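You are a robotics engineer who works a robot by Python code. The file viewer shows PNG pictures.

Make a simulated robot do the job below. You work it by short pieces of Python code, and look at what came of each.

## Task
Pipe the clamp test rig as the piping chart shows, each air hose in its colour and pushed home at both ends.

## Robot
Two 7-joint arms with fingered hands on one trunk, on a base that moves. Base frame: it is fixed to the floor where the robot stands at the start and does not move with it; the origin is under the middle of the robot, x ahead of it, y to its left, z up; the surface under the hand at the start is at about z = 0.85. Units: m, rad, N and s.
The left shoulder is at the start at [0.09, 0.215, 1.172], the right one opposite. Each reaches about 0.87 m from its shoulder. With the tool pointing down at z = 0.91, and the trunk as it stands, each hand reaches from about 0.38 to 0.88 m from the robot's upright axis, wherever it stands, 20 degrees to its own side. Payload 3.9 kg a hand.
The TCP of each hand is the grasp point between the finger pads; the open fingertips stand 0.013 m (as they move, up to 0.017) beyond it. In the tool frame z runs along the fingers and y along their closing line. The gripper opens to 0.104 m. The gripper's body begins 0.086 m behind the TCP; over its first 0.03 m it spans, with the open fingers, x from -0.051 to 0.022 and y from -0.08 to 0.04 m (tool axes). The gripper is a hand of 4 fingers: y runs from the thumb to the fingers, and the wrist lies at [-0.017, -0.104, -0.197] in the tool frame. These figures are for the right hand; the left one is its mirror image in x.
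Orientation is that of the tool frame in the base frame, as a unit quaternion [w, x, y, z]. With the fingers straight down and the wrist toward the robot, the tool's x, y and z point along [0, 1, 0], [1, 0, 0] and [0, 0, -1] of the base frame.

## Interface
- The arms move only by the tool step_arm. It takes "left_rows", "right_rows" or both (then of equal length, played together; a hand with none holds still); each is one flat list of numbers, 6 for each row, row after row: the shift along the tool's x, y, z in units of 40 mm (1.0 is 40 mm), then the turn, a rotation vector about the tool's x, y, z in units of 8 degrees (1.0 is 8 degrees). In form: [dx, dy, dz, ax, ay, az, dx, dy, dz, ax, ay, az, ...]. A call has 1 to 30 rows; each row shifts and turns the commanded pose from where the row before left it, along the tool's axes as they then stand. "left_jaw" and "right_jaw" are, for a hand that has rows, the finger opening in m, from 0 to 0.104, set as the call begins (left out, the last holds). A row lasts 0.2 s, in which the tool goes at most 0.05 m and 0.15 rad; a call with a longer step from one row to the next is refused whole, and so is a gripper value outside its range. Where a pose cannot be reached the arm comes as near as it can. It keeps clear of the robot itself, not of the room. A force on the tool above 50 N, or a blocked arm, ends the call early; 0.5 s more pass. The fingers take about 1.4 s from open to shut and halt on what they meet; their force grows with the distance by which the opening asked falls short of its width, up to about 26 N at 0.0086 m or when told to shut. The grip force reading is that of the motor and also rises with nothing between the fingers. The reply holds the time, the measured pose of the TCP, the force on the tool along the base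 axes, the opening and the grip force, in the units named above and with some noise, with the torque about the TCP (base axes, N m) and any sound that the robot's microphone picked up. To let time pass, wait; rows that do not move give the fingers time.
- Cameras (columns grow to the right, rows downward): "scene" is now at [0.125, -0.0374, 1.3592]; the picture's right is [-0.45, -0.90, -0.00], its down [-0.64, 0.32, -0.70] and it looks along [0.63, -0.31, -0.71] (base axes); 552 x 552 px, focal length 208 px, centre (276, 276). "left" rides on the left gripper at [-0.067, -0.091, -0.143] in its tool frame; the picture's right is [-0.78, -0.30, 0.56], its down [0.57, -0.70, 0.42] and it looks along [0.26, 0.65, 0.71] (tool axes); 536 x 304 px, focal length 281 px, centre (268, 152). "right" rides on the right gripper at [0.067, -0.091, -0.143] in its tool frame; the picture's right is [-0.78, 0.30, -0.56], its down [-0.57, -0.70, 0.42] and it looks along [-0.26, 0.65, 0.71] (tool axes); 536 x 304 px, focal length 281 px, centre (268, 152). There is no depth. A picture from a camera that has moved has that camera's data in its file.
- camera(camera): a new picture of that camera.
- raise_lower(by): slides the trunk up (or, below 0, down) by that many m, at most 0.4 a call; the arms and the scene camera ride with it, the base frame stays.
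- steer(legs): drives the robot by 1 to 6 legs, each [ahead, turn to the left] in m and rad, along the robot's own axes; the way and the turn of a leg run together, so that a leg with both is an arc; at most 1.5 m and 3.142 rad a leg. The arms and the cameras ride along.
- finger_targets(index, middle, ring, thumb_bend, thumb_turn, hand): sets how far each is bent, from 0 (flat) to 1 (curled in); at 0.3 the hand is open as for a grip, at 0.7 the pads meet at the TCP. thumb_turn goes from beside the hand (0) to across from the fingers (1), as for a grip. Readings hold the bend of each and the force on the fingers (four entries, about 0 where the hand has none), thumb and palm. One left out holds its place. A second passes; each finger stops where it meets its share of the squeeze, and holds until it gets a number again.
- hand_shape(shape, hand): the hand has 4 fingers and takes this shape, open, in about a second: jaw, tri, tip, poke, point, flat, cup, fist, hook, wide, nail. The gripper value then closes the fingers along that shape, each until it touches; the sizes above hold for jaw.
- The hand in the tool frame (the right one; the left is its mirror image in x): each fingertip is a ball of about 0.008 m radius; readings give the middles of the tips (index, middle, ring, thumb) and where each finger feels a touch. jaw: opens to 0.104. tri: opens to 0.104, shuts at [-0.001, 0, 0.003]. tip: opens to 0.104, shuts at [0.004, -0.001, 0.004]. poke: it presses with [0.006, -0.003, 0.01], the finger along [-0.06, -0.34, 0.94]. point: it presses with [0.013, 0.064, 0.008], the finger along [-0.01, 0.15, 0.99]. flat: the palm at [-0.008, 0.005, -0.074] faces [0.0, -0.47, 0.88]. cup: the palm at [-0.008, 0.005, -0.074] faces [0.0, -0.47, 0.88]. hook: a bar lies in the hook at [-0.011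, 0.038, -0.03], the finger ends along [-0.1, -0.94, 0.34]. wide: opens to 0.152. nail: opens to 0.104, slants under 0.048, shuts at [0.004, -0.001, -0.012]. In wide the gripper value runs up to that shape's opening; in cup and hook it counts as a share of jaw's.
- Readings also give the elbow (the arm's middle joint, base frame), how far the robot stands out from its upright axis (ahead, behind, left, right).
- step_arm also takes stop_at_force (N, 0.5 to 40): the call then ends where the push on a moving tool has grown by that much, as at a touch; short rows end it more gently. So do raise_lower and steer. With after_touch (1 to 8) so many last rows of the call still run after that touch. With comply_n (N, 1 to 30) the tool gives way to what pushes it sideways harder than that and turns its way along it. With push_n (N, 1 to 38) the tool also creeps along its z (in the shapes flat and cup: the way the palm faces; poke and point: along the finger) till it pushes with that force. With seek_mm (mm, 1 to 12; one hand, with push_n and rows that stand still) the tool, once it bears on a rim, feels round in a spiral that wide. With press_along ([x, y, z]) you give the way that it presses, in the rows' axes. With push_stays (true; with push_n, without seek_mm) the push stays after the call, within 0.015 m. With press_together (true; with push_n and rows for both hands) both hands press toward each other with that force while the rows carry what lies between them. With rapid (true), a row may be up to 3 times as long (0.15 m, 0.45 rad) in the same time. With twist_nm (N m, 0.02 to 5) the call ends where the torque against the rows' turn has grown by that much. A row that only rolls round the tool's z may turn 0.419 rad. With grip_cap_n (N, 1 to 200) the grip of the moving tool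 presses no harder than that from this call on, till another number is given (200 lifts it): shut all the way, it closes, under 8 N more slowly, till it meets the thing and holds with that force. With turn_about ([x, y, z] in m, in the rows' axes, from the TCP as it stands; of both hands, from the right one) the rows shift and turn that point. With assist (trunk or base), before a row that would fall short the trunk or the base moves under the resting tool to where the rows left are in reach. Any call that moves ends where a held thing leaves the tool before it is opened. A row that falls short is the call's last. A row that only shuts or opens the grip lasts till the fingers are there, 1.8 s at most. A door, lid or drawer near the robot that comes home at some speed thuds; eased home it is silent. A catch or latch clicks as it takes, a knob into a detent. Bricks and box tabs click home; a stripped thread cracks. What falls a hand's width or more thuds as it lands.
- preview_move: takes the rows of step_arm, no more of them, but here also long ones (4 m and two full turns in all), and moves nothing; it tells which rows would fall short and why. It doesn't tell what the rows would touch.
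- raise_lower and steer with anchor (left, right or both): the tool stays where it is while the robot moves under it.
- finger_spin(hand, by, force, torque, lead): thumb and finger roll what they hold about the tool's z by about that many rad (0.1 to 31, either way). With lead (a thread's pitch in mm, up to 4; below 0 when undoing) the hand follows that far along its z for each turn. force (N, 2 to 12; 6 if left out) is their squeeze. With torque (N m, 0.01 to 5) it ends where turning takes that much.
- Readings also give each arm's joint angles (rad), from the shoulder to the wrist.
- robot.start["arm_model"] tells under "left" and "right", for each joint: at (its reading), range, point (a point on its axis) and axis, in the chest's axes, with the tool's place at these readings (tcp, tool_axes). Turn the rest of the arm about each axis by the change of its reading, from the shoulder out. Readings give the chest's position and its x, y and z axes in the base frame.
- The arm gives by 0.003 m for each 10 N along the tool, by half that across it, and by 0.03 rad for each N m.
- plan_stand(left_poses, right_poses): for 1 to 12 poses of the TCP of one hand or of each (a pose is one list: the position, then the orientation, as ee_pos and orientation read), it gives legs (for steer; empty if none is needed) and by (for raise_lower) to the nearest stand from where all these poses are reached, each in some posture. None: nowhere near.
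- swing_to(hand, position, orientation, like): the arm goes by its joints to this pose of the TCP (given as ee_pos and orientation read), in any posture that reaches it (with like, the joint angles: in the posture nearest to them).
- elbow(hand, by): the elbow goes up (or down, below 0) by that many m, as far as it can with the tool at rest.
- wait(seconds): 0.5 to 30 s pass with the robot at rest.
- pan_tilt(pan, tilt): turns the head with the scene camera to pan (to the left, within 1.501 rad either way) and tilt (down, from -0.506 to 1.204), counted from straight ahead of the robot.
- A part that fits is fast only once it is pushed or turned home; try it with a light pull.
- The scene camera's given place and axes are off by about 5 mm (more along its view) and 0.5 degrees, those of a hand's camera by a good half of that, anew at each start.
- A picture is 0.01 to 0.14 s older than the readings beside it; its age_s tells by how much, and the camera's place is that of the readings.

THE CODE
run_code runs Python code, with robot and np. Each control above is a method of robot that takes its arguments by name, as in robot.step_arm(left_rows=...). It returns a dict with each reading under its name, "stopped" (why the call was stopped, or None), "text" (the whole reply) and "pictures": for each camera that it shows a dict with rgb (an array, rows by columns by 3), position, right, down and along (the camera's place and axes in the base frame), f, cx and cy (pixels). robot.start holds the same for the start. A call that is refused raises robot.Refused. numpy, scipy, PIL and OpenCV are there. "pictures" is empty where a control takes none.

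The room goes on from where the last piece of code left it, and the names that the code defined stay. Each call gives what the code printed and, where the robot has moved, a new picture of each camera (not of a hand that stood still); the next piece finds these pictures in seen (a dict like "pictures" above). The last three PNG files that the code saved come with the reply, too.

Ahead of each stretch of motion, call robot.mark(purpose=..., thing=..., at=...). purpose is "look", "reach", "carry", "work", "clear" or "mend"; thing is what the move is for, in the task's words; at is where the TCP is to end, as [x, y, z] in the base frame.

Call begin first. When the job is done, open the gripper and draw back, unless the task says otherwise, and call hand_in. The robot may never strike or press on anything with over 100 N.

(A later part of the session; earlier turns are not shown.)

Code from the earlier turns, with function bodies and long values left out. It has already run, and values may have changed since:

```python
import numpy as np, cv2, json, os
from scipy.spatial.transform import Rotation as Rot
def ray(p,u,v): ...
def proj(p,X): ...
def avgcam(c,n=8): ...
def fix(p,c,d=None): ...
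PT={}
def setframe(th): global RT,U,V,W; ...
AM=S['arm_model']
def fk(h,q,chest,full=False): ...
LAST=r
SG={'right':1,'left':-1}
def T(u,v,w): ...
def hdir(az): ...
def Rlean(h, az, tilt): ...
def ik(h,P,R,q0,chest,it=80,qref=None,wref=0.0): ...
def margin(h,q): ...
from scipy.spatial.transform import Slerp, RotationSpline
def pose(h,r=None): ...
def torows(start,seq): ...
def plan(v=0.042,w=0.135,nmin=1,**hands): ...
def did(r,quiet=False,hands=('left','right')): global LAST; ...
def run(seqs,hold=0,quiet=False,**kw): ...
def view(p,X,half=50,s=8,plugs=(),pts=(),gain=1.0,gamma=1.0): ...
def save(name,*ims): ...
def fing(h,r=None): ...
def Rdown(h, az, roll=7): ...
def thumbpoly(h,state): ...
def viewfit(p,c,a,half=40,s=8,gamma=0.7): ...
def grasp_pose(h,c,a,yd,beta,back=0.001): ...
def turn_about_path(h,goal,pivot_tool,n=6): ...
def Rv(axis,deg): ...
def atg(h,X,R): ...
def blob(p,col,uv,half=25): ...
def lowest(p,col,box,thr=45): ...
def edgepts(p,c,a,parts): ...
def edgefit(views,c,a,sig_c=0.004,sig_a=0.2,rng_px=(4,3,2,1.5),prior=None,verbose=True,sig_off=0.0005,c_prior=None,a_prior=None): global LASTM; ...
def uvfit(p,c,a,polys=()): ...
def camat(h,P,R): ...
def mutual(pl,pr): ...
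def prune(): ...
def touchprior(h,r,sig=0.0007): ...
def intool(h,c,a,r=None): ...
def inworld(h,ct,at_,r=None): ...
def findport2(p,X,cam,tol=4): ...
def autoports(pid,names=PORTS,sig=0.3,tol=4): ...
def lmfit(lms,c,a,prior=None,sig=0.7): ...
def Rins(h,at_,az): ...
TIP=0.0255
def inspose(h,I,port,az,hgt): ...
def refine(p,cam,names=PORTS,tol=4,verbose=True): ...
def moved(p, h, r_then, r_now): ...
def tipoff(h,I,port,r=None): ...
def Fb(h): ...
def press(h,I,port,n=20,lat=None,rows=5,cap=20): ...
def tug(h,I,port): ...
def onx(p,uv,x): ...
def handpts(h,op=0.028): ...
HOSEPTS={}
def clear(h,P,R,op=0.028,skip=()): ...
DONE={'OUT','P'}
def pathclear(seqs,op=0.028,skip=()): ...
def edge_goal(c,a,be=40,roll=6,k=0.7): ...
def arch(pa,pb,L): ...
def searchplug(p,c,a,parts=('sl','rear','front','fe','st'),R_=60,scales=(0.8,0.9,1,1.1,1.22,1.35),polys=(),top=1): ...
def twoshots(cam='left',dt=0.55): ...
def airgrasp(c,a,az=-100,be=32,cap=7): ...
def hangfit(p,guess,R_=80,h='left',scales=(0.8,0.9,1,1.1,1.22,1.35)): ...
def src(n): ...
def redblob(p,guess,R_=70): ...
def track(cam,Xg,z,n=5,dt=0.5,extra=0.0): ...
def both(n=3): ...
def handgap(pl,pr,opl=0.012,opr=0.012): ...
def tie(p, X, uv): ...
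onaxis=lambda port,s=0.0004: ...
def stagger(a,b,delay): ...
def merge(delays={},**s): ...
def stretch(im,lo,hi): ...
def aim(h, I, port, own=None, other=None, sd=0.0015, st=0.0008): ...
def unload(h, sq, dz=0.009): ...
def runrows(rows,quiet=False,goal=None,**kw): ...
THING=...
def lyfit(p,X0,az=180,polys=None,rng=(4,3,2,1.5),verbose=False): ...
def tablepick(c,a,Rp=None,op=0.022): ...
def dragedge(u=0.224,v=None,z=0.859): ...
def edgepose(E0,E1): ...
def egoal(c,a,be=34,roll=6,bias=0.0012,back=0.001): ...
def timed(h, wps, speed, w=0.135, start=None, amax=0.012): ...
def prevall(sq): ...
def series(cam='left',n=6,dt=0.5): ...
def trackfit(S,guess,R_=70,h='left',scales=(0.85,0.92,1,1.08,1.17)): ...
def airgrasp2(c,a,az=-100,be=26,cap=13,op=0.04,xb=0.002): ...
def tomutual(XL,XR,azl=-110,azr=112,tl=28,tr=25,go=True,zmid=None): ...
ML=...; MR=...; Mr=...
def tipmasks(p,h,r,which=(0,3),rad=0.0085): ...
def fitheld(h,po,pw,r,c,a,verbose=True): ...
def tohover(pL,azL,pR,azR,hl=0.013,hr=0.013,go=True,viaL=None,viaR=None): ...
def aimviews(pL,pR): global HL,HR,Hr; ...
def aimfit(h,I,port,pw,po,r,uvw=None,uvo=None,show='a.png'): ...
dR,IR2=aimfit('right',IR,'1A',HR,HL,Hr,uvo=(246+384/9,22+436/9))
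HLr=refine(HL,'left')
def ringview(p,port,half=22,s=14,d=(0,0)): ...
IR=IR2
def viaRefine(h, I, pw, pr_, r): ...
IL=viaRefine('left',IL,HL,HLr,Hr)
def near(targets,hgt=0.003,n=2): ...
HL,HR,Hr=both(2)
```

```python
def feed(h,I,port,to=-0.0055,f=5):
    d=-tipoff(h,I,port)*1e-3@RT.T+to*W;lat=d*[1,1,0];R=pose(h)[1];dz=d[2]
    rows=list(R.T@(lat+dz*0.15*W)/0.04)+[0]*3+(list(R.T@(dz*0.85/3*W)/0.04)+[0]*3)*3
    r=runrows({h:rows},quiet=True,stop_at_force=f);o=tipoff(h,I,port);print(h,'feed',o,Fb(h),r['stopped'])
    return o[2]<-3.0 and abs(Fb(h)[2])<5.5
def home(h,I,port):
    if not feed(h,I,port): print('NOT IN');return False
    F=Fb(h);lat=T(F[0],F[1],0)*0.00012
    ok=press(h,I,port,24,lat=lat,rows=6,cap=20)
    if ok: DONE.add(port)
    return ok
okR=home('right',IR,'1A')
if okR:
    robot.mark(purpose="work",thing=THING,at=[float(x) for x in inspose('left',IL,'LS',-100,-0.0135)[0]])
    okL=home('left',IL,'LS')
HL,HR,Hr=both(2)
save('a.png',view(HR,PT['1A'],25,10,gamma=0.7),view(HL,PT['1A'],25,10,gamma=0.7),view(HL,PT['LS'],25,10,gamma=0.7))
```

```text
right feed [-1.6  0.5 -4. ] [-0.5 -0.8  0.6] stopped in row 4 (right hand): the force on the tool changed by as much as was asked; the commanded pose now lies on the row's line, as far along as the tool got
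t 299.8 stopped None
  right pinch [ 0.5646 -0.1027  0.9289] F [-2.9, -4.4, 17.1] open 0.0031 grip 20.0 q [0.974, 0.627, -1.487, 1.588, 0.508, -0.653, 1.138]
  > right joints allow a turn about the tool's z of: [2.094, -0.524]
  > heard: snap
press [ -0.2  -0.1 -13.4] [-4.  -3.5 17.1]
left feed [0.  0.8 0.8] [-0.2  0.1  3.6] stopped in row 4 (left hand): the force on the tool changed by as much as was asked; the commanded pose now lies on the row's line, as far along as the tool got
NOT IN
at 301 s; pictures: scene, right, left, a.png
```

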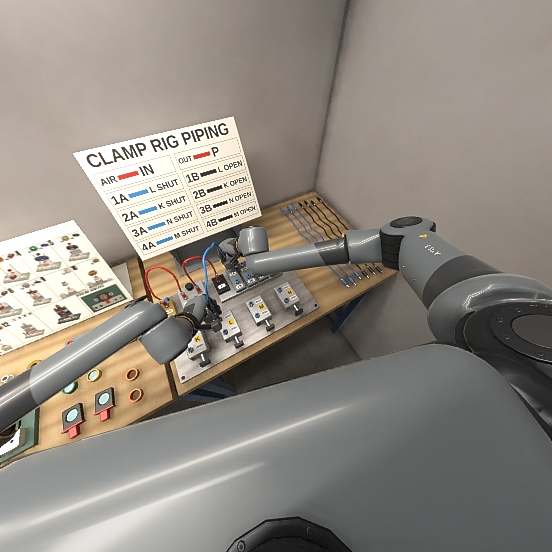

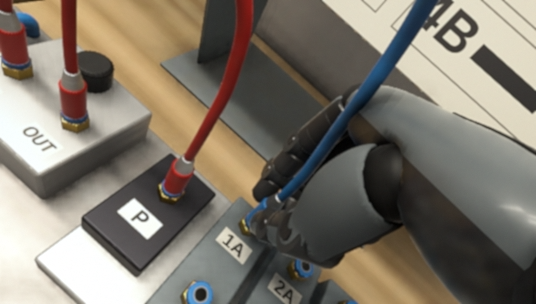

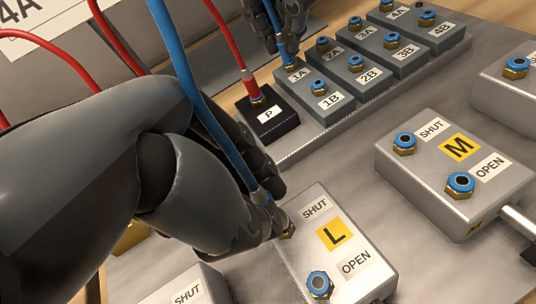

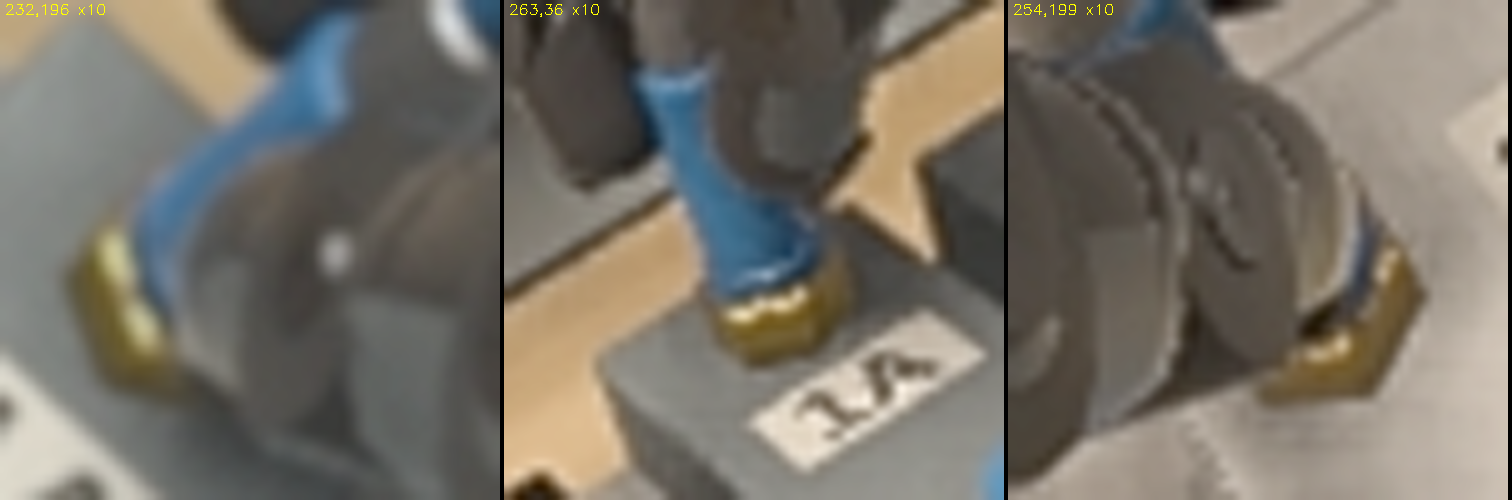

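```python
HLr=refine(HL,'left');cL,aL=inworld('left',*IL);fing('left')
IL0=intool('left',*fitheld('left',MR,ML,Mr,*inworld('left',np.array([0.003,0.0015,0.004]),np.array([0.3006,-0.016,0.9536]),Mr),verbose=False),Mr)
c0,a0=inworld('left',*IL0)
c,a=edgefit([(HL,['sl','fe','neck','rear'],tipmasks(HL,'left',Hr,(0,),0.008)+[thumbpoly('left','shut')],1)],c0,a0,sig_c=0.0007,sig_a=0.05,sig_off=1e-5,rng_px=(2,1.5,1.2))
In=viaRefine('left',intool('left',c,a),HL,HLr,Hr);print(IL0,intool('left',c,a),tipoff('left',In,'LS'),tipoff('left',viaRefine('left',IL0,HL,HLr,Hr),'LS'))
save('a.png',view(HL,c0,35,9,[(c0,a0)],gamma=0.6),viewfit(HL,c,a,35,9))
```

```text
left pre {'1B': [0.4, -1.4], '2B': [0.5, -1.6], '3B': [0.5, -1.8], 'MS': [0.6, -1.9], 'NS': [0.8, -2.3], 'LO': [1.0, -1.8], 'MO': [1.1, -2.4]} post max 0.3 e [-0.3  0.9  0.2 -1.4 -0.5  1.7]
   left_bend [0.7, 0.69, 1.0, 0.67, 1.0]
   left_finger forces [4.6, 8.5, 0.1, 0.1, 11.4, 0.0]
   left_fingertips [[-0.0071, 0.0083, 0.003], [0.0111, 0.01, 0.0024], [0.0299, -0.0043, -0.0651], [0.0016, -0.0112, 0.002]]
   left_touch [[-0.0025, 0.0052, 0.0018], [0.0067, 0.0064, 0.0066], None, [0.0004, -0.0061, 0.0023]]
   left_wrist_torque [0.0, -0.01, 0.0]
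fit n 21 rms 0.58 sd mm [0.5 0.1 0.6] deg [1.7 1.6] off [[-0.0, -0.0, 0.0]]
(array([0.0032, 0.0015, 0.0041]), array([ 0.2945, -0.016 ,  0.9555])) (array([0.0033, 0.0016, 0.004 ]), array([ 0.2716, -0.0265,  0.962 ])) [-0.   1.5  0.7] [0.3 2.  0.6]
at 301 s; pictures: a.png
```

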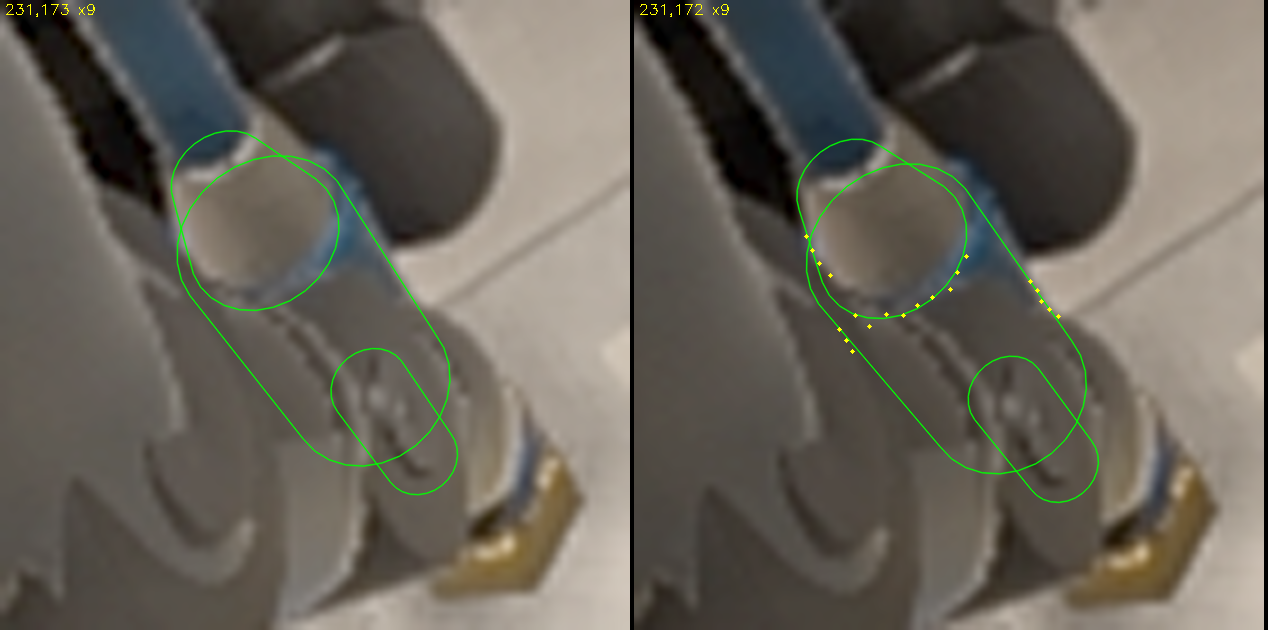

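```python
IL=viaRefine('left',IL0,HL,HLr,Hr)
press('left',IL,'LS',4,lat=T(-0.0002,-0.0018,0),rows=4,cap=14)
if tipoff('left',IL,'LS')[2]<-2.5:
    okL=press('left',IL,'LS',24,rows=6,cap=20);fing('left')
```

```text
t 302.3 stopped None
  left pinch [ 0.4006 -0.0088  0.9433] F [0.8, 0.5, 3.1] open 0.0062 grip 14.1 q [0.148, 1.093, -0.759, 2.29, -2.857, 0.991, -1.758]
  > left joints allow a turn about the tool's z of: [0.873, 0.0]
press [0.1 0.1 1.4] [0.9 0.3 3.1]
at 302 s; pictures: scene
```

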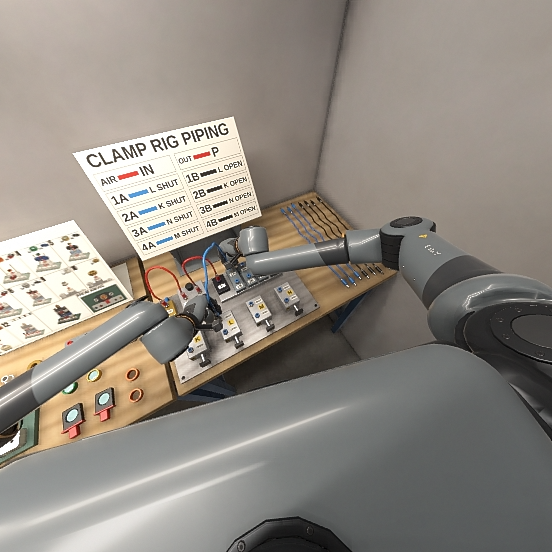

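```python
def seek(h,I,port,mm=3,n=24):
    R=pose(h)[1]
    r=did(robot.step_arm(**{h+'_rows':[0.]*6*2,h+'_jaw':0.0},push_n=n,seek_mm=mm,grip_cap_n=20,press_along=[float(x) for x in R.T@-W]),hands=(h,));print('seek',tipoff(h,I,port),Fb(h))
    return 'snap' in r['text']
okL=seek('left',IL,'LS');fing('left')
HL=fix(avgcam('left',2),'left');save('a.png',view(HL,PT['LS']+0.01*W,35,9,gamma=0.6))
```

```text
t 311.9 stopped None
  left pinch [ 0.4005 -0.0071  0.9344] F [0.6, -2.3, 9.8] open 0.005 grip 20.2 q [0.138, 1.084, -0.764, 2.271, -2.876, 0.965, -1.758]
  > left hand out of reach, approached as far as the arm can: row 2 (row 2: joint 5 at its end (1 is at the shoulder); short by 0.0 m and 0.0 rad)
  > left joints allow a turn about the tool's z of: [0.698, 0.0]
  > the left tool went since the first touch: [-0.0002, 0.0003, -0.0036]
seek [ 0.2  1.6 -7.5] [-0.  -2.4  9.8]
   left_bend [0.71, 0.7, 1.0, 0.67, 1.0]
   left_finger forces [8.5, 14.0, 0.1, 0.0, 19.3, 0.0]
   left_fingertips [[-0.007, 0.0055, 0.0032], [0.0116, 0.0096, 0.0034], [0.0299, -0.0043, -0.0651], [0.0005, -0.0108, 0.0011]]
   left_touch [[-0.0029, 0.0042, 0.0028], [0.0067, 0.0054, 0.007], None, [0.0017, -0.005, 0.0028]]
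   left_wrist_torque [0.02, -0.08, 0.0]
at 312 s; pictures: scene, left, a.png
```

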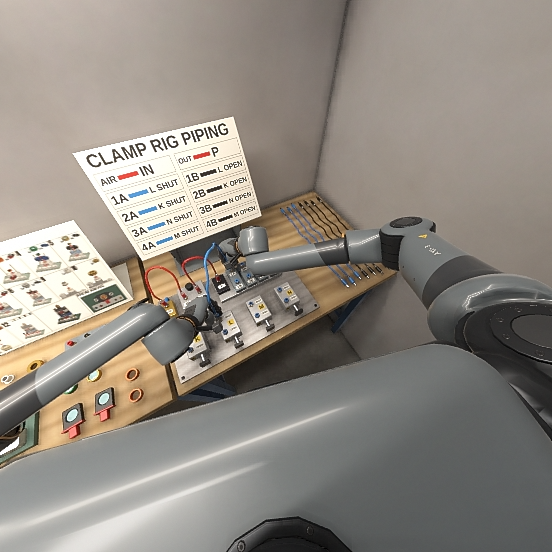

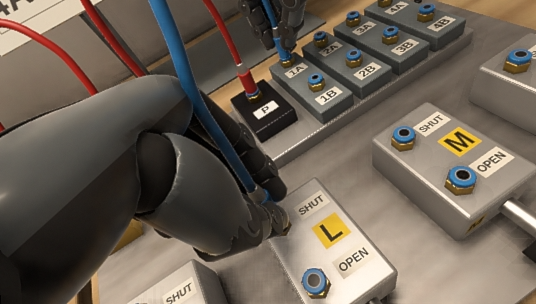

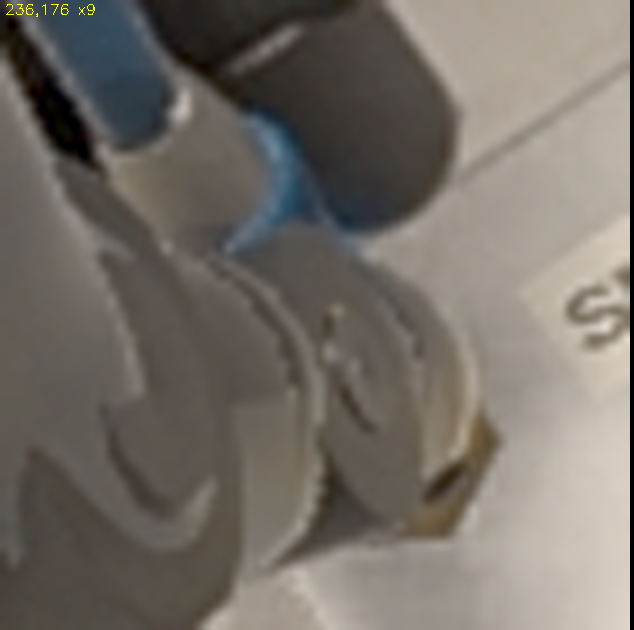

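```python
chest=np.array(LAST['chest position']);print(chest,LAST['left_elbow'],np.array(AM['left']['range']).T)
def manifold(h,P,R,q0,chest,step=0.08,n=40):
    q,e=ik(h,P,R,q0,chest);out=[q]
    for sgn in(1,-1):
        qq=q.copy();pv=None
        for k in range(n):
            p,Rt,pts,axs=fk(h,qq,chest,True);J=np.r_[np.cross(axs,p-pts).T,axs.T];nv=np.linalg.svd(J)[2][-1]
            if pv is None: nv=nv*sgn
            elif nv@pv<0: nv=-nv
            pv=nv;q2,e=ikfree(h,P,R,qq+step*nv,chest);qq=q2
            out=out+[qq] if sgn>0 else [qq]+out
    return out
def ikfree(h,P,R,q0,chest,it=8):
    q=np.array(q0,float)
    for _ in range(it):
        p,Rt,pts,axs=fk(h,q,chest,True);e=np.r_[P-p,0.25*Rot.from_matrix(R@Rt.T).as_rotvec()];J=np.r_[np.cross(axs,p-pts).T,0.25*axs.T]
        q+=J.T@np.linalg.solve(J@J.T+1e-6*np.eye(6),e)
    return q,np.linalg.norm(e)
P,R=pose('left')
for q in manifold('left',P-0.012*W,R,LAST['left_joint angles'],chest,0.2,12): print(q.round(2),round(margin('left',q),2),fk('left',q,chest,True)[2][3].round(3))
```

```text
[-0.001  -0.0019  1.3509] [0.1267, 0.4651, 1.2047] [[-1.1519 -0.4014 -2.5656  0.0349 -2.8623 -2.0071 -3.002 ]
 [ 2.9671  2.5656  2.5656  2.5133  2.8623  2.0071  3.002 ]]
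[-1.01 -1.1  -0.09  2.18 -2.94  1.   -4.25] -1.24 [ 0.027 -0.039  1.228]
[-0.92 -0.99 -0.04  2.19 -2.93  1.   -4.13] -1.13 [ 0.007 -0.025  1.208]
[-0.85 -0.86 -0.01  2.19 -2.92  1.   -4.  ] -1.0 [-0.014 -0.005  1.185]
[-0.8  -0.73 -0.01  2.19 -2.92  1.   -3.86] -0.86 [-0.032  0.02   1.164]
[-0.75 -0.59 -0.02  2.19 -2.91  1.   -3.72] -0.72 [-0.048  0.05   1.144]
[-0.71 -0.46 -0.04  2.19 -2.9   0.99 -3.58] -0.58 [-0.059  0.082  1.127]
[-0.67 -0.32 -0.06  2.2  -2.89  0.99 -3.44] -0.44 [-0.067  0.117  1.113]
[-0.64 -0.19 -0.08  2.2  -2.89  0.98 -3.3 ] -0.29 [-0.071  0.154  1.102]
[-0.6  -0.05 -0.11  2.2  -2.88  0.98 -3.15] -0.15 [-0.07   0.192  1.095]
[-0.56  0.08 -0.14  2.2  -2.88  0.97 -3.01] -0.02 [-0.065  0.23   1.091]
[-0.51  0.21 -0.18  2.2  -2.87  0.97 -2.87] -0.01 [-0.056  0.268  1.091]
[-0.46  0.33 -0.22  2.21 -2.87  0.96 -2.73] -0.01 [-0.044  0.304  1.094]
[-0.41  0.47 -0.26  2.2  -2.83  0.95 -2.6 ] 0.03 [-0.026  0.342  1.103]
[-0.35  0.57 -0.32  2.21 -2.87  0.95 -2.45] -0.01 [-0.009  0.368  1.111]
[-0.29  0.69 -0.38  2.22 -2.88  0.95 -2.31] -0.01 [0.013 0.395 1.124]
[-0.21  0.79 -0.45  2.22 -2.88  0.94 -2.18] -0.02 [0.036 0.418 1.139]
[-0.13  0.89 -0.53  2.23 -2.88  0.94 -2.05] -0.02 [0.06  0.436 1.155]
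[-0.03  0.97 -0.62  2.24 -2.89  0.94 -1.93] -0.03 [0.084 0.45  1.173]
[ 0.07  1.04 -0.73  2.24 -2.9   0.94 -1.81] -0.04 [0.108 0.461 1.19 ]
[ 0.18  1.1  -0.84  2.25 -2.91  0.94 -1.7 ] -0.05 [0.131 0.467 1.208]
[ 0.3   1.15 -0.95  2.26 -2.92  0.94 -1.6 ] -0.06 [0.152 0.471 1.224]
[ 0.42  1.18 -1.07  2.26 -2.93  0.94 -1.5 ] -0.07 [0.173 0.471 1.24 ]
[ 0.54  1.2  -1.2   2.27 -2.94  0.95 -1.41] -0.08 [0.192 0.47  1.256]
[ 0.66  1.21 -1.32  2.27 -2.96  0.95 -1.32] -0.09 [0.21  0.467 1.271]
[ 0.79  1.21 -1.45  2.27 -2.97  0.95 -1.23] -0.11 [0.228 0.462 1.286]
at 312 s; pictures: none, as the robot has not moved
```

```python
def bestq(h,P,R,q0,chest,n=10,step=0.2):
    q,e=ikfree(h,P,R,q0,chest,30)
    if e>1e-3: return None
    out=[q]
    for sgn in(1,-1):
        qq=q.copy();pv=None
        for k in range(n):
            p,Rt,pts,axs=fk(h,qq,chest,True);J=np.r_[np.cross(axs,p-pts).T,axs.T];nv=np.linalg.svd(J)[2][-1]
            if pv is None: nv=nv*sgn
            elif nv@pv<0: nv=-nv
            pv=nv;qq,e=ikfree(h,P,R,qq+step*nv,chest,4);out.append(qq)
    return max(out,key=lambda q:margin(h,q))
def follow(h,poses,q0,chest):
    q=np.array(q0,float);out=[]
    for P,R in poses:
        q2=bestq(h,P,R,q,chest,3,0.15)
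        if q2 is None: out.append(None);continue
        q=q2;out.append(q)
    return out
q0=np.array(LAST['left_joint angles'])
for azs in(range(-100,-150,-10),range(-100,-20,10)):
    for az,q in zip(azs,follow('left',[inspose('left',IL,'LS',az,-0.02) for az in azs],q0,chest)): print(az,q.round(2),round(margin('left',q),2))
```

```text
-100 [-0.11  0.89 -0.56  2.23 -2.91  0.96 -2.01] -0.05
-110 [-0.22  0.79 -0.41  2.17 -2.69  0.86 -2.45] 0.17
-120 [-0.07  0.97 -0.54  2.11 -2.48  0.73 -2.54] 0.38
-130 [ 0.28  1.21 -0.9   2.05 -2.28  0.52 -2.54] 0.46
-140 [ 0.72  1.3  -1.39  1.97 -1.99  0.29 -2.73] 0.27
-100 [-0.11  0.89 -0.56  2.23 -2.91  0.96 -2.01] -0.05
-90 [ 0.07  0.96 -0.75  2.27 -3.05  1.13 -1.63] -0.19
-80 [ 0.3   0.99 -0.99  2.28 -3.1   1.32 -1.3 ] -0.24
-70 [ 0.55  0.96 -1.22  2.25 -3.05  1.51 -1.  ] -0.19
-60 [ 0.79  0.89 -1.43  2.19 -2.92  1.66 -0.7 ] -0.06
-50 [ 1.02  0.78 -1.62  2.1  -2.72  1.73 -0.4 ] 0.14
-40 [ 1.22  0.66 -1.78  1.99 -2.47  1.71 -0.12] 0.29
-30 [ 1.41  0.53 -1.93  1.88 -2.2   1.62  0.11] 0.39
at 312 s; pictures: none, as the robot has not moved
```

```python
P,R=pose('left');ax=R.T@-W
rows=([0,0,0]+list(ax*(7/8.)))*2+[0.]*6*5
r=did(robot.step_arm(left_rows=[float(x) for x in rows],left_jaw=0.0,push_n=24,grip_cap_n=20,press_along=[float(x) for x in ax],turn_about=[float(x) for x in IL[0]]),hands=('left',));print(tipoff('left',IL,'LS'),Fb('left'));fing('left')
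HL=fix(avgcam('left',2),'left');save('a.png',view(HL,PT['LS']+0.01*W,35,9,gamma=0.6))
```

```text
t 312.3 stopped None
  left pinch [ 0.4006 -0.0071  0.9343] F [-0.2, -2.3, 10.3] open 0.0049 grip 20.1 q [0.138, 1.084, -0.766, 2.269, -2.876, 0.965, -1.758]
  > left hand out of reach, approached as far as the arm can: row 1 (row 1: joint 5 at its end (1 is at the shoulder); short by 0.0 m and 0.122 rad)
  > left joints allow a turn about the tool's z of: [0.698, 0.0]
[ 0.3  1.6 -7.6] [-0.8 -2.2 10.3]
   left_bend [0.71, 0.7, 1.0, 0.67, 1.0]
   left_finger forces [8.3, 14.2, 0.0, 0.1, 19.3, 0.0]
   left_fingertips [[-0.007, 0.0055, 0.0032], [0.0108, 0.0088, 0.0027], [0.0299, -0.0043, -0.0651], [0.0005, -0.0108, 0.0011]]
   left_touch [[-0.0029, 0.0044, 0.002], [0.0069, 0.006, 0.0068], None, [0.0005, -0.0062, 0.0031]]
   left_wrist_torque [0.02, -0.05, -0.01]
at 312 s; pictures: scene, a.png
```

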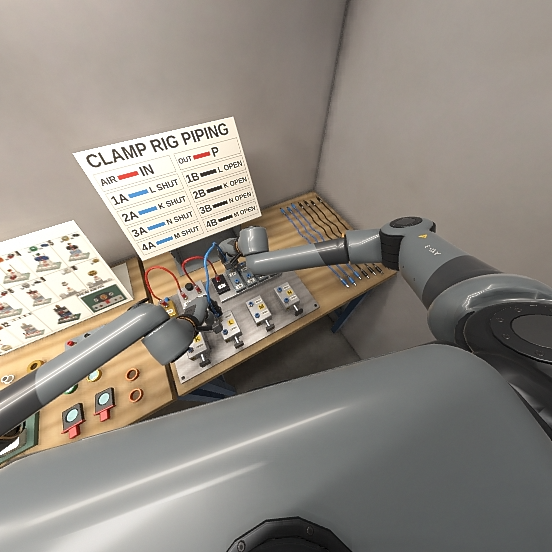

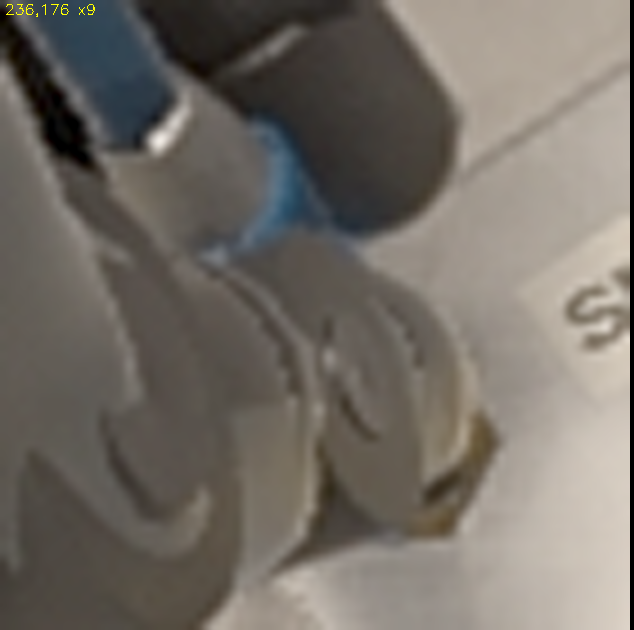

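```python
rows=([0,0,0]+list(ax*(5/8.)))*3
r=did(robot.step_arm(left_rows=[float(x) for x in rows],turn_about=[float(x) for x in IL[0]]),hands=('left',));print(tipoff('left',IL,'LS'),Fb('left'))
if 'out of reach' not in r['text']:
    F=Fb('left');okL=press('left',IL,'LS',24,lat=T(F[0],F[1],0)*0.00012,rows=6,cap=20);fing('left')
HL=fix(avgcam('left',2),'left');save('a.png',view(HL,PT['LS']+0.01*W,35,9,gamma=0.6))
```

```text
t 313.3 stopped None
  left pinch [ 0.4001 -0.0089  0.932 ] F [0.2, -2.9, 7.6] open 0.0053 grip 19.8 q [0.01, 1.054, -0.606, 2.171, -2.585, 0.759, -2.279]
  > left joints allow a turn about the tool's z of: [0.349, -6.283]
[ 1.7 -1.  -9.9] [-0.6 -2.9  7.6]
t 314.6 stopped None
  left pinch [ 0.3997 -0.009   0.9265] F [-2.2, 0.2, 23.0] open 0.0054 grip 20.0 q [0.009, 1.044, -0.62, 2.152, -2.601, 0.737, -2.283]
  > left joints allow a turn about the tool's z of: [0.349, -0.349]
  > heard: snap
press [  1.6  -1.3 -15.4] [-2.1  0.8 23. ]
   left_bend [0.71, 0.69, 1.0, 0.67, 1.0]
   left_finger forces [11.2, 13.4, 0.1, 0.0, 22.6, 0.1]
   left_fingertips [[-0.007, 0.0055, 0.0032], [0.0106, 0.0099, 0.0028], [0.0299, -0.0043, -0.0651], [0.0, -0.0102, 0.0017]]
   left_touch [[-0.0025, 0.0048, 0.0023], [0.007, 0.0056, 0.007], None, [0.0011, -0.0053, 0.0026]]
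   left_wrist_torque [0.04, -0.07, -0.01]
at 315 s; pictures: scene, left, a.png
```

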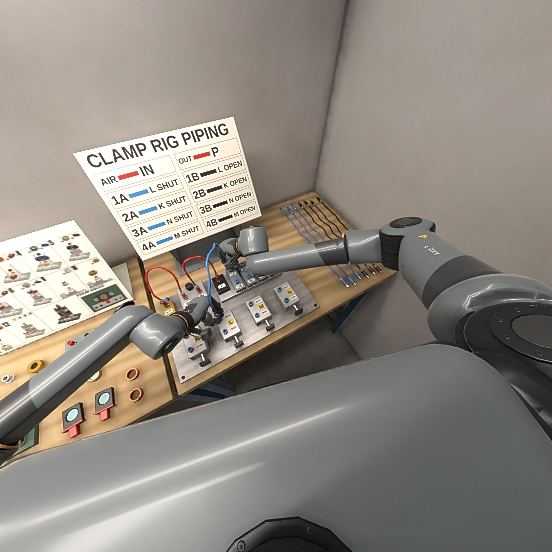

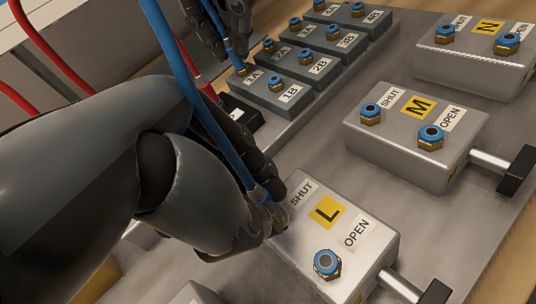

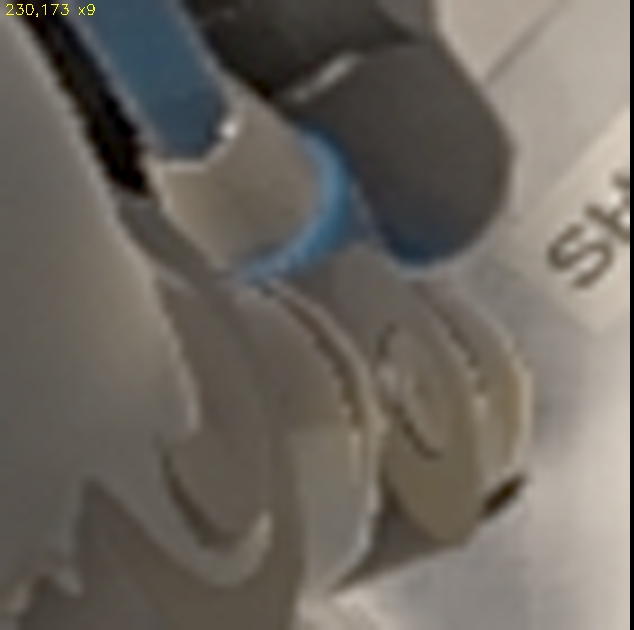

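```python
DONE.add('LS');HOSEPTS['1A-LS']=arch('1A','LS',0.47);print(HOSEPTS['1A-LS'][:,2].max())
def azof(h,R=None):
    R=pose(h)[1] if R is None else R;y=R[:,1]@RT;return np.rad2deg(np.arctan2(y[1],y[0]))+90*SG[h]
print(azof('left'),azof('right'))
def away(h,d=0.05,up_=0.05):
    P,R=pose(h);e=hdir(azof(h));return [(P+0.018*W-0.008*e,R),(P+up_*W-d*e,R)]
Rp=Rdown('right',-90,0);k=PT['k1n']@RT
hov=(T(k[0],k[1],0.915),Rp);p0,R0=pose('right')
sl=lambda A,B,t:Slerp([0,1],Rot.from_matrix([A,B]))(t).as_matrix()
wR=away('right')+[(T(0.48,-0.33,1.01),sl(R0,Rp,0.35)),(hov[0]+0.05*W,Rp),hov]
RLg=Rlean('left',-108,28);wait_=atg('left',T(0.45,-0.255,1.14),RLg)
wL=away('left',0.05,0.06)+[atg('left',T(0.41,0.05,1.15),Rlean('left',-120,32)),atg('left',T(0.42,-0.10,1.20),Rlean('left',-115,30)),wait_]
sq=plan(left=wL,right=wR)
pathclear({h:s[3:] for h,s in sq.items()},0.026);print(min(handgap(a,b) for a,b in zip(sq['left'],sq['right'])))
rows={h:unload(h,sq[h],dz) for h,dz in(('left',0.009),('right',0.007))}
r=robot.preview_move(**{h+'_rows':[float(v) for v in x] for h,x in rows.items()});print(len(rows['left'])//6,r['text'].split('\n')[0])
chest=np.array(LAST['chest position'])
for h in sq: print(h,[None if q is None else round(margin(h,q),2) for q in follow(h,sq[h],LAST[h+'_joint angles'],chest)])
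```

```text
1.1125187880273288
-115.68444047088632 104.89516985874002
 clearance left [((29, '1A-LS', 'index'), 1), ((30, '1A-LS', 'index'), 0), ((34, '1A-LS', 'index'), 2)]
 clearance right [((53, 'bench', 'thumb'), 15), ((56, 'chart', 'middle'), 0), ((67, 'bench', 'thumb'), 14)]
(87, 'palm', 'camera')
20 every row is in reach
left [np.float64(0.33), np.float64(0.33), np.float64(0.31), np.float64(0.28), np.float64(0.25), np.float64(0.23), np.float64(0.23), np.float64(0.22), np.float64(0.21), np.float64(0.19), np.float64(0.2), np.float64(0.22), np.float64(0.25), np.float64(0.31), np.float64(0.38), np.float64(0.46), np.float64(0.56), np.float64(0.64), np.float64(0.69)]
right [np.float64(0.9), np.float64(0.88), np.float64(0.83), np.float64(0.75), np.float64(0.67), np.float64(0.61), np.float64(0.56), np.float64(0.52), np.float64(0.51), np.float64(0.5), np.float64(0.51), np.float64(0.52), np.float64(0.51), np.float64(0.49), np.float64(0.47), np.float64(0.48), np.float64(0.48), np.float64(0.52), np.float64(0.55)]
at 315 s; pictures: scene
```

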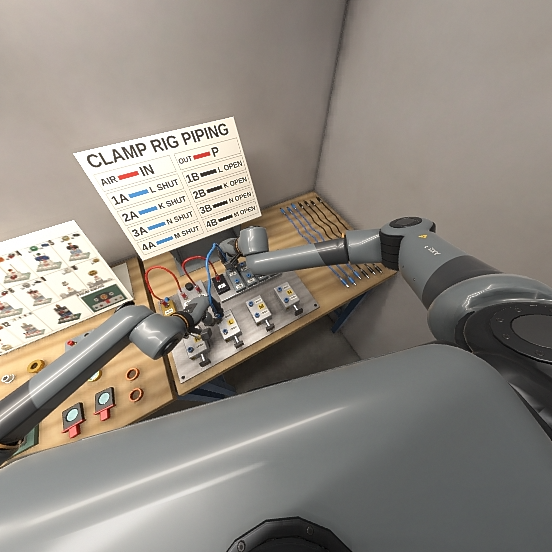

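```python
THING='black air hose'
robot.mark(purpose="reach",thing=THING,at=[float(x) for x in hov[0]])
runrows(rows,goal={'right':hov,'left':wait_},left_jaw=0.03,right_jaw=0.02)
HL,HR,Hr=both(3);SC=fix(avgcam('scene',2),'scene')
cb,ab=lyfit(HR,PT['k1n'],polys=[thumbpoly('right','open')]);print((cb@RT).round(4),(ab@RT).round(3))
def drawhoses(p,box,s=4,names=None):
    im=cv2.resize(np.ascontiguousarray(p['rgb'][box[1]:box[3],box[0]:box[2]]),None,fx=s,fy=s,interpolation=cv2.INTER_CUBIC)
    for k,H in HOSEPTS.items():
        if names and k not in names: continue
        for q in ((proj(p,H[::2])-box[:2])*s).astype(int): cv2.circle(im,tuple(int(v) for v in q),1,(0,255,0),-1)
    return im
save('a.png',drawhoses(SC,np.array([130,190,350,380])),viewfit(HR,cb,ab,40,7))
```

```text
t 319.4 stopped None
  left pinch [ 0.4546 -0.2594  1.1376] F [-0.1, 0.5, 0.5] open 0.0307 grip 0.1 q [1.028, 0.595, -0.902, 1.848, -2.395, 1.241, -1.717]
  right pinch [ 0.3313 -0.5662  0.9167] F [0.8, 0.2, 0.1] open 0.02 grip 0.1 q [0.543, 1.45, -1.283, 1.943, 0.585, -1.295, 2.334]
  > left joints allow a turn about the tool's z of: [0.873, -5.411]
  > right joints allow a turn about the tool's z of: [1.222, -6.283]
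  err right [ 1.7 -0.7  5.4] mm 0.53 deg
  err left [ 5.   0.2 -5.7] mm 1.24 deg
[ 0.328  -0.5652  0.8557] [-1.     0.008 -0.007]
at 319 s; pictures: scene, right, left, a.png
```

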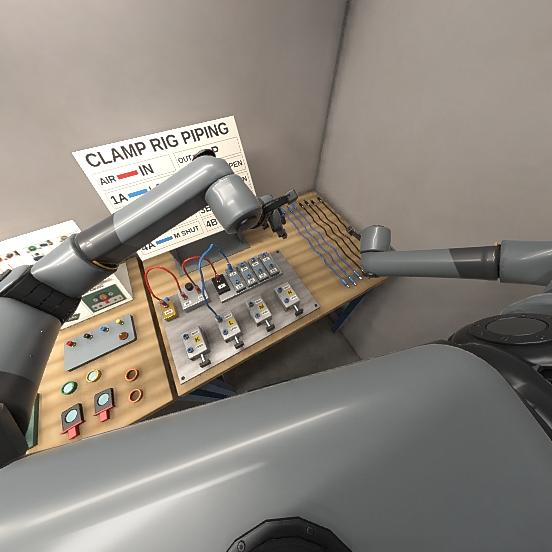

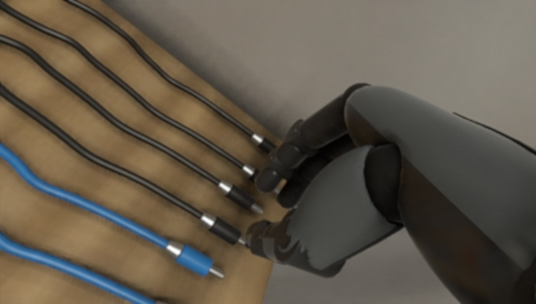

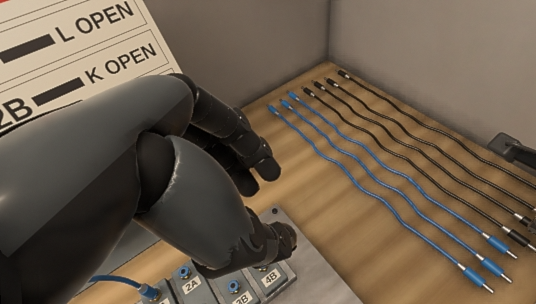

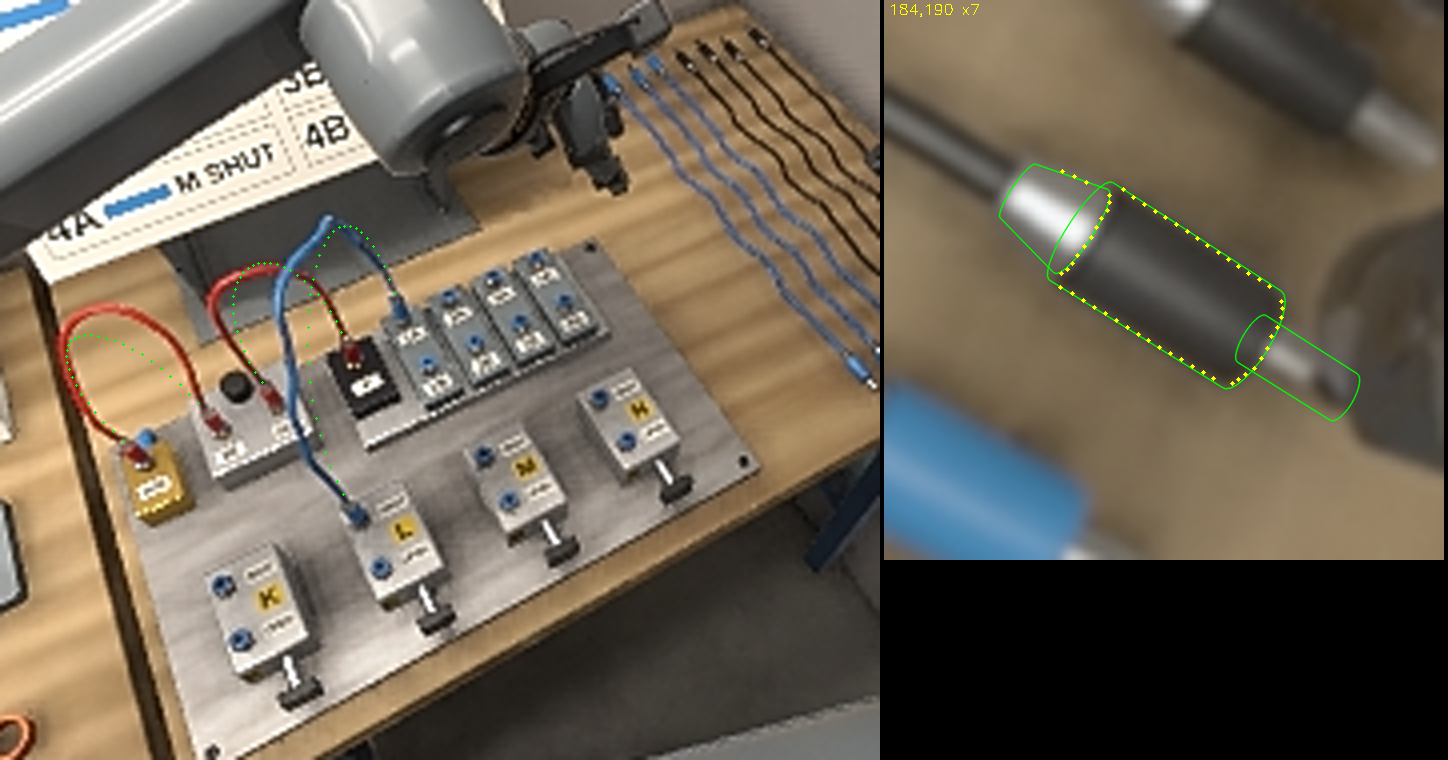

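```python
def tablepick(c,a,Rp=None,dv=0.0,op=None):
    ab=a@RT;az=np.rad2deg(np.arctan2(-ab[1],-ab[0]))
    Rp=Rdown('right',-90+0.7*az,0) if Rp is None else Rp
    g=c-Rp@np.array([-0.0015,-0.0005,0.004])+dv*V;g[2]=0.8628
    robot.mark(purpose="reach",thing=THING,at=[float(x) for x in g])
    kw={} if op is None else {'right_jaw':op}
    run(plan(right=[(g+0.018*W,Rp),(g,Rp)],v=0.02),quiet=True,**kw)
    p,R=pose('right');print('at',((p-g)@RT*1e3).round(1),Fb('right'))
    if abs(Fb('right')[2])>6: print('LANDED ON SOMETHING');return False
    did(robot.step_arm(right_rows=[0.]*6*3,right_jaw=0.0,push_n=3,grip_cap_n=9,press_along=[float(x) for x in R.T@-W]),hands=('right',));fing('right')
    return 0.006<LAST['right_opening']<0.014
if tablepick(cb,ab,dv=-0.0007):
    E0,E1=dragedge();ce,ae=edgepose(E0,E1);save('a.png',viewfit(E1,ce,ae,40,8))
```

```text
at [1.1 2.7 2.3] [-0.3 -0.   4.4]
t 322.4 stopped None
  right pinch [ 0.3355 -0.5654  0.86  ] F [-0.4, 0.0, 2.9] open 0.0071 grip 8.7 q [0.513, 1.302, -1.333, 1.766, 0.494, -1.23, 2.374]
  > right joints allow a turn about the tool's z of: [1.571, -6.283]
   right_bend [0.68, 0.68, 0.99, 0.67, 1.0]
   right_finger forces [3.8, 4.8, 0.0, 0.0, 8.4, 0.0]
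   right_fingertips [[0.0081, 0.0104, 0.0035], [-0.0111, 0.0109, 0.004], [-0.0305, -0.0074, -0.0595], [0.0007, -0.0128, 0.0033]]
   right_touch [[0.0076, 0.0057, 0.0058], [-0.011, 0.0056, 0.0049], None, [-0.0002, -0.0058, 0.0059]]
   right_wrist_torque [-0.02, 0.01, 0.0]
t 324.9 stopped None
  right pinch [ 0.2273 -0.5656  0.857 ] F [0.0, -0.5, 0.0] open 0.007 grip 8.7 q [0.29, 1.529, -1.346, 1.981, 0.321, -1.129, 2.55]
  > right joints allow a turn about the tool's z of: [1.396, -1.047]
  err right [-0.8 -0.2  1.7] mm 0.26 deg
   right_bend [0.68, 0.68, 1.0, 0.67, 1.0]
   right_finger forces [3.7, 4.0, 0.1, 0.0, 7.0, 0.1]
   right_fingertips [[0.0081, 0.0104, 0.0035], [-0.0111, 0.0109, 0.004], [-0.0293, -0.0058, -0.0647], [0.0007, -0.0128, 0.0033]]
   right_touch [[0.0084, 0.0059, 0.0051], [-0.0113, 0.0051, 0.0058], None, [0.0005, -0.0063, 0.0061]]
   right_wrist_torque [0.0, -0.01, -0.01]
held (array([-0.0033, -0.0011,  0.0045]), array([-0.9992, -0.0407,  0.002 ]))
fit n 44 rms 0.55 sd mm [0.8 1.  1.7] deg [2.  0.5] off [[0.0, -0.0, -0.1]]
free [ 0.2211 -0.5656  0.8414] [-0.954  0.01  -0.299] droop 17.4 moved [  0.8  -0.9 -14.8]
at 327 s; pictures: scene, right, a.png
```

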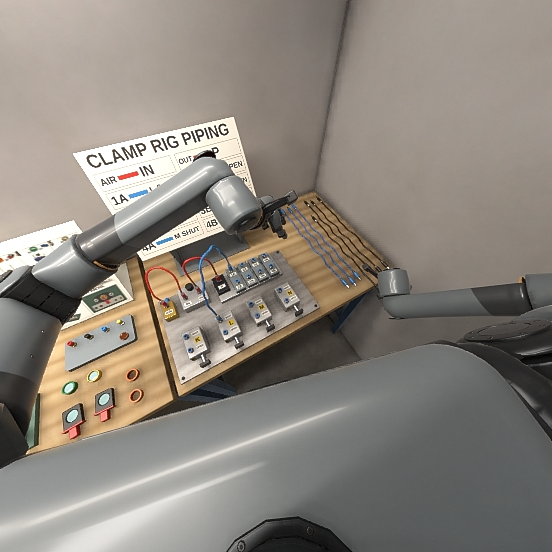

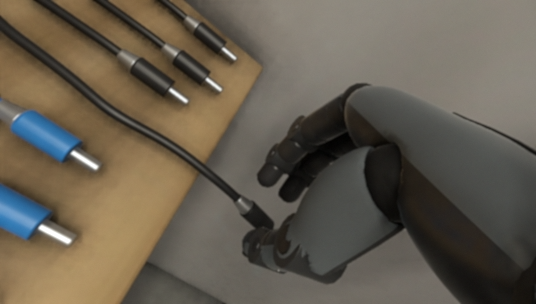

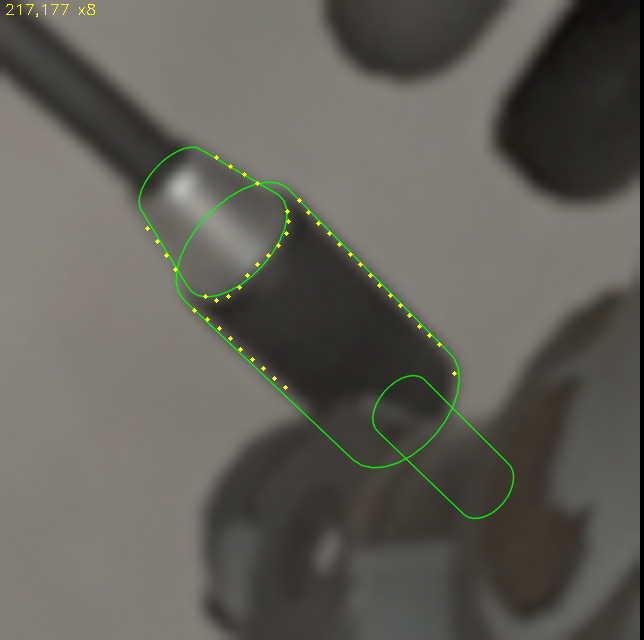

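```python
def regrasp(ce,ae,be=34,roll=6,xt=-0.0042,zt=0.0055,cap=14):
    def goal(c,a):
        P,R=edge_goal(c,a,be=be,roll=roll);at_=R.T@a
        ct=np.array([xt,-0.0005,0.004])+at_*(zt-0.004)/at_[2];return (c-R@ct,R)
    g=goal(ce,ae);sq=plan(right=[g],v=0.02,w=0.125);pathclear(sq,0.03)
    if 'every row' not in robot.preview_move(right_rows=torows(pose('right'),sq['right']))['text']: print('SHORT');return False
    robot.mark(purpose="reach",thing=THING,at=[float(x) for x in g[0]])
    run(sq,quiet=True);E2=fix(avgcam('right',2),'right');pol=[thumbpoly('right','open')]
    c2,a2=edgefit([(E1,['sl','fe','rear','front'],pol,1),(E2,['sl','fe','rear','front','st'],pol,1)],ce,ae,sig_c=0.004,sig_a=0.2,sig_off=0.0004)
    ct,at_=intool('right',c2,a2);x4=ct-at_*(ct[2]-0.004)/at_[2];print('in tool',ct.round(4),at_.round(3),'x at pads',x4.round(4),Fb('right'))
    ims=[viewfit(E2,c2,a2,40,7)]
    P,R=pose('right');d=ct-(np.array([xt,-0.0005,0.004])+at_*(zt-0.004)/at_[2]);d[1]*=0.5;print('corr',(d*1e3).round(1))
    if np.linalg.norm(d)>0.005: save('a.png',*ims);print('NOT SHUT');return False
    if np.linalg.norm(d)<0.0012: d*=0
    did(robot.step_arm(right_rows=[float(x) for x in d/0.04]+[0.]*3+[0.]*6*5,right_jaw=0.0,grip_cap_n=cap),hands=('right',));fing('right')
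    E3=fix(robot.camera(camera='right')['pictures']['right'],'right');save('a.png',*ims,view(E3,c2,40,7,gamma=0.6));return True
regrasp(ce,ae)
```

```text
clearance right [((9, 'bench', 'index'), 7), ((11, 'bench', 'index'), 6), ((16, 'bench', 'index'), 5)]
fit n 76 rms 0.59 sd mm [0.6 0.5 0.6] deg [1.3 0.5] off [[0.1, -0.4, -0.1], [-0.3, 0.4, -0.1]]
in tool [-0.0051  0.001   0.0091] [-0.573 -0.023  0.819] x at pads [-0.0015  0.0011  0.004 ] [0.5 0.5 0.1]
corr [0.2 0.8 3.6]
t 330.4 stopped None
  right pinch [ 0.2261 -0.5651  0.833 ] F [-0.4, -0.1, -0.3] open 0.0029 grip 10.1 q [0.59, 1.145, -1.421, 1.552, 0.845, -1.573, 1.838]
  > right joints allow a turn about the tool's z of: [1.222, -2.618]
   right_bend [0.71, 0.67, 0.98, 0.68, 1.0]
   right_finger forces [3.2, 8.9, 0.0, 0.1, 11.2, 0.0]
   right_fingertips [[0.0072, 0.004, 0.0027], [-0.0111, 0.0107, 0.0056], [-0.0298, -0.0068, -0.058], [0.0005, -0.0092, 0.0035]]
   right_touch [[0.0035, 0.0039, -0.0034], [-0.0084, 0.006, 0.0046], None, [-0.0024, -0.0048, 0.0019]]
   right_wrist_torque [0.01, 0.01, -0.01]
at 330 s; pictures: scene, right, a.png
```

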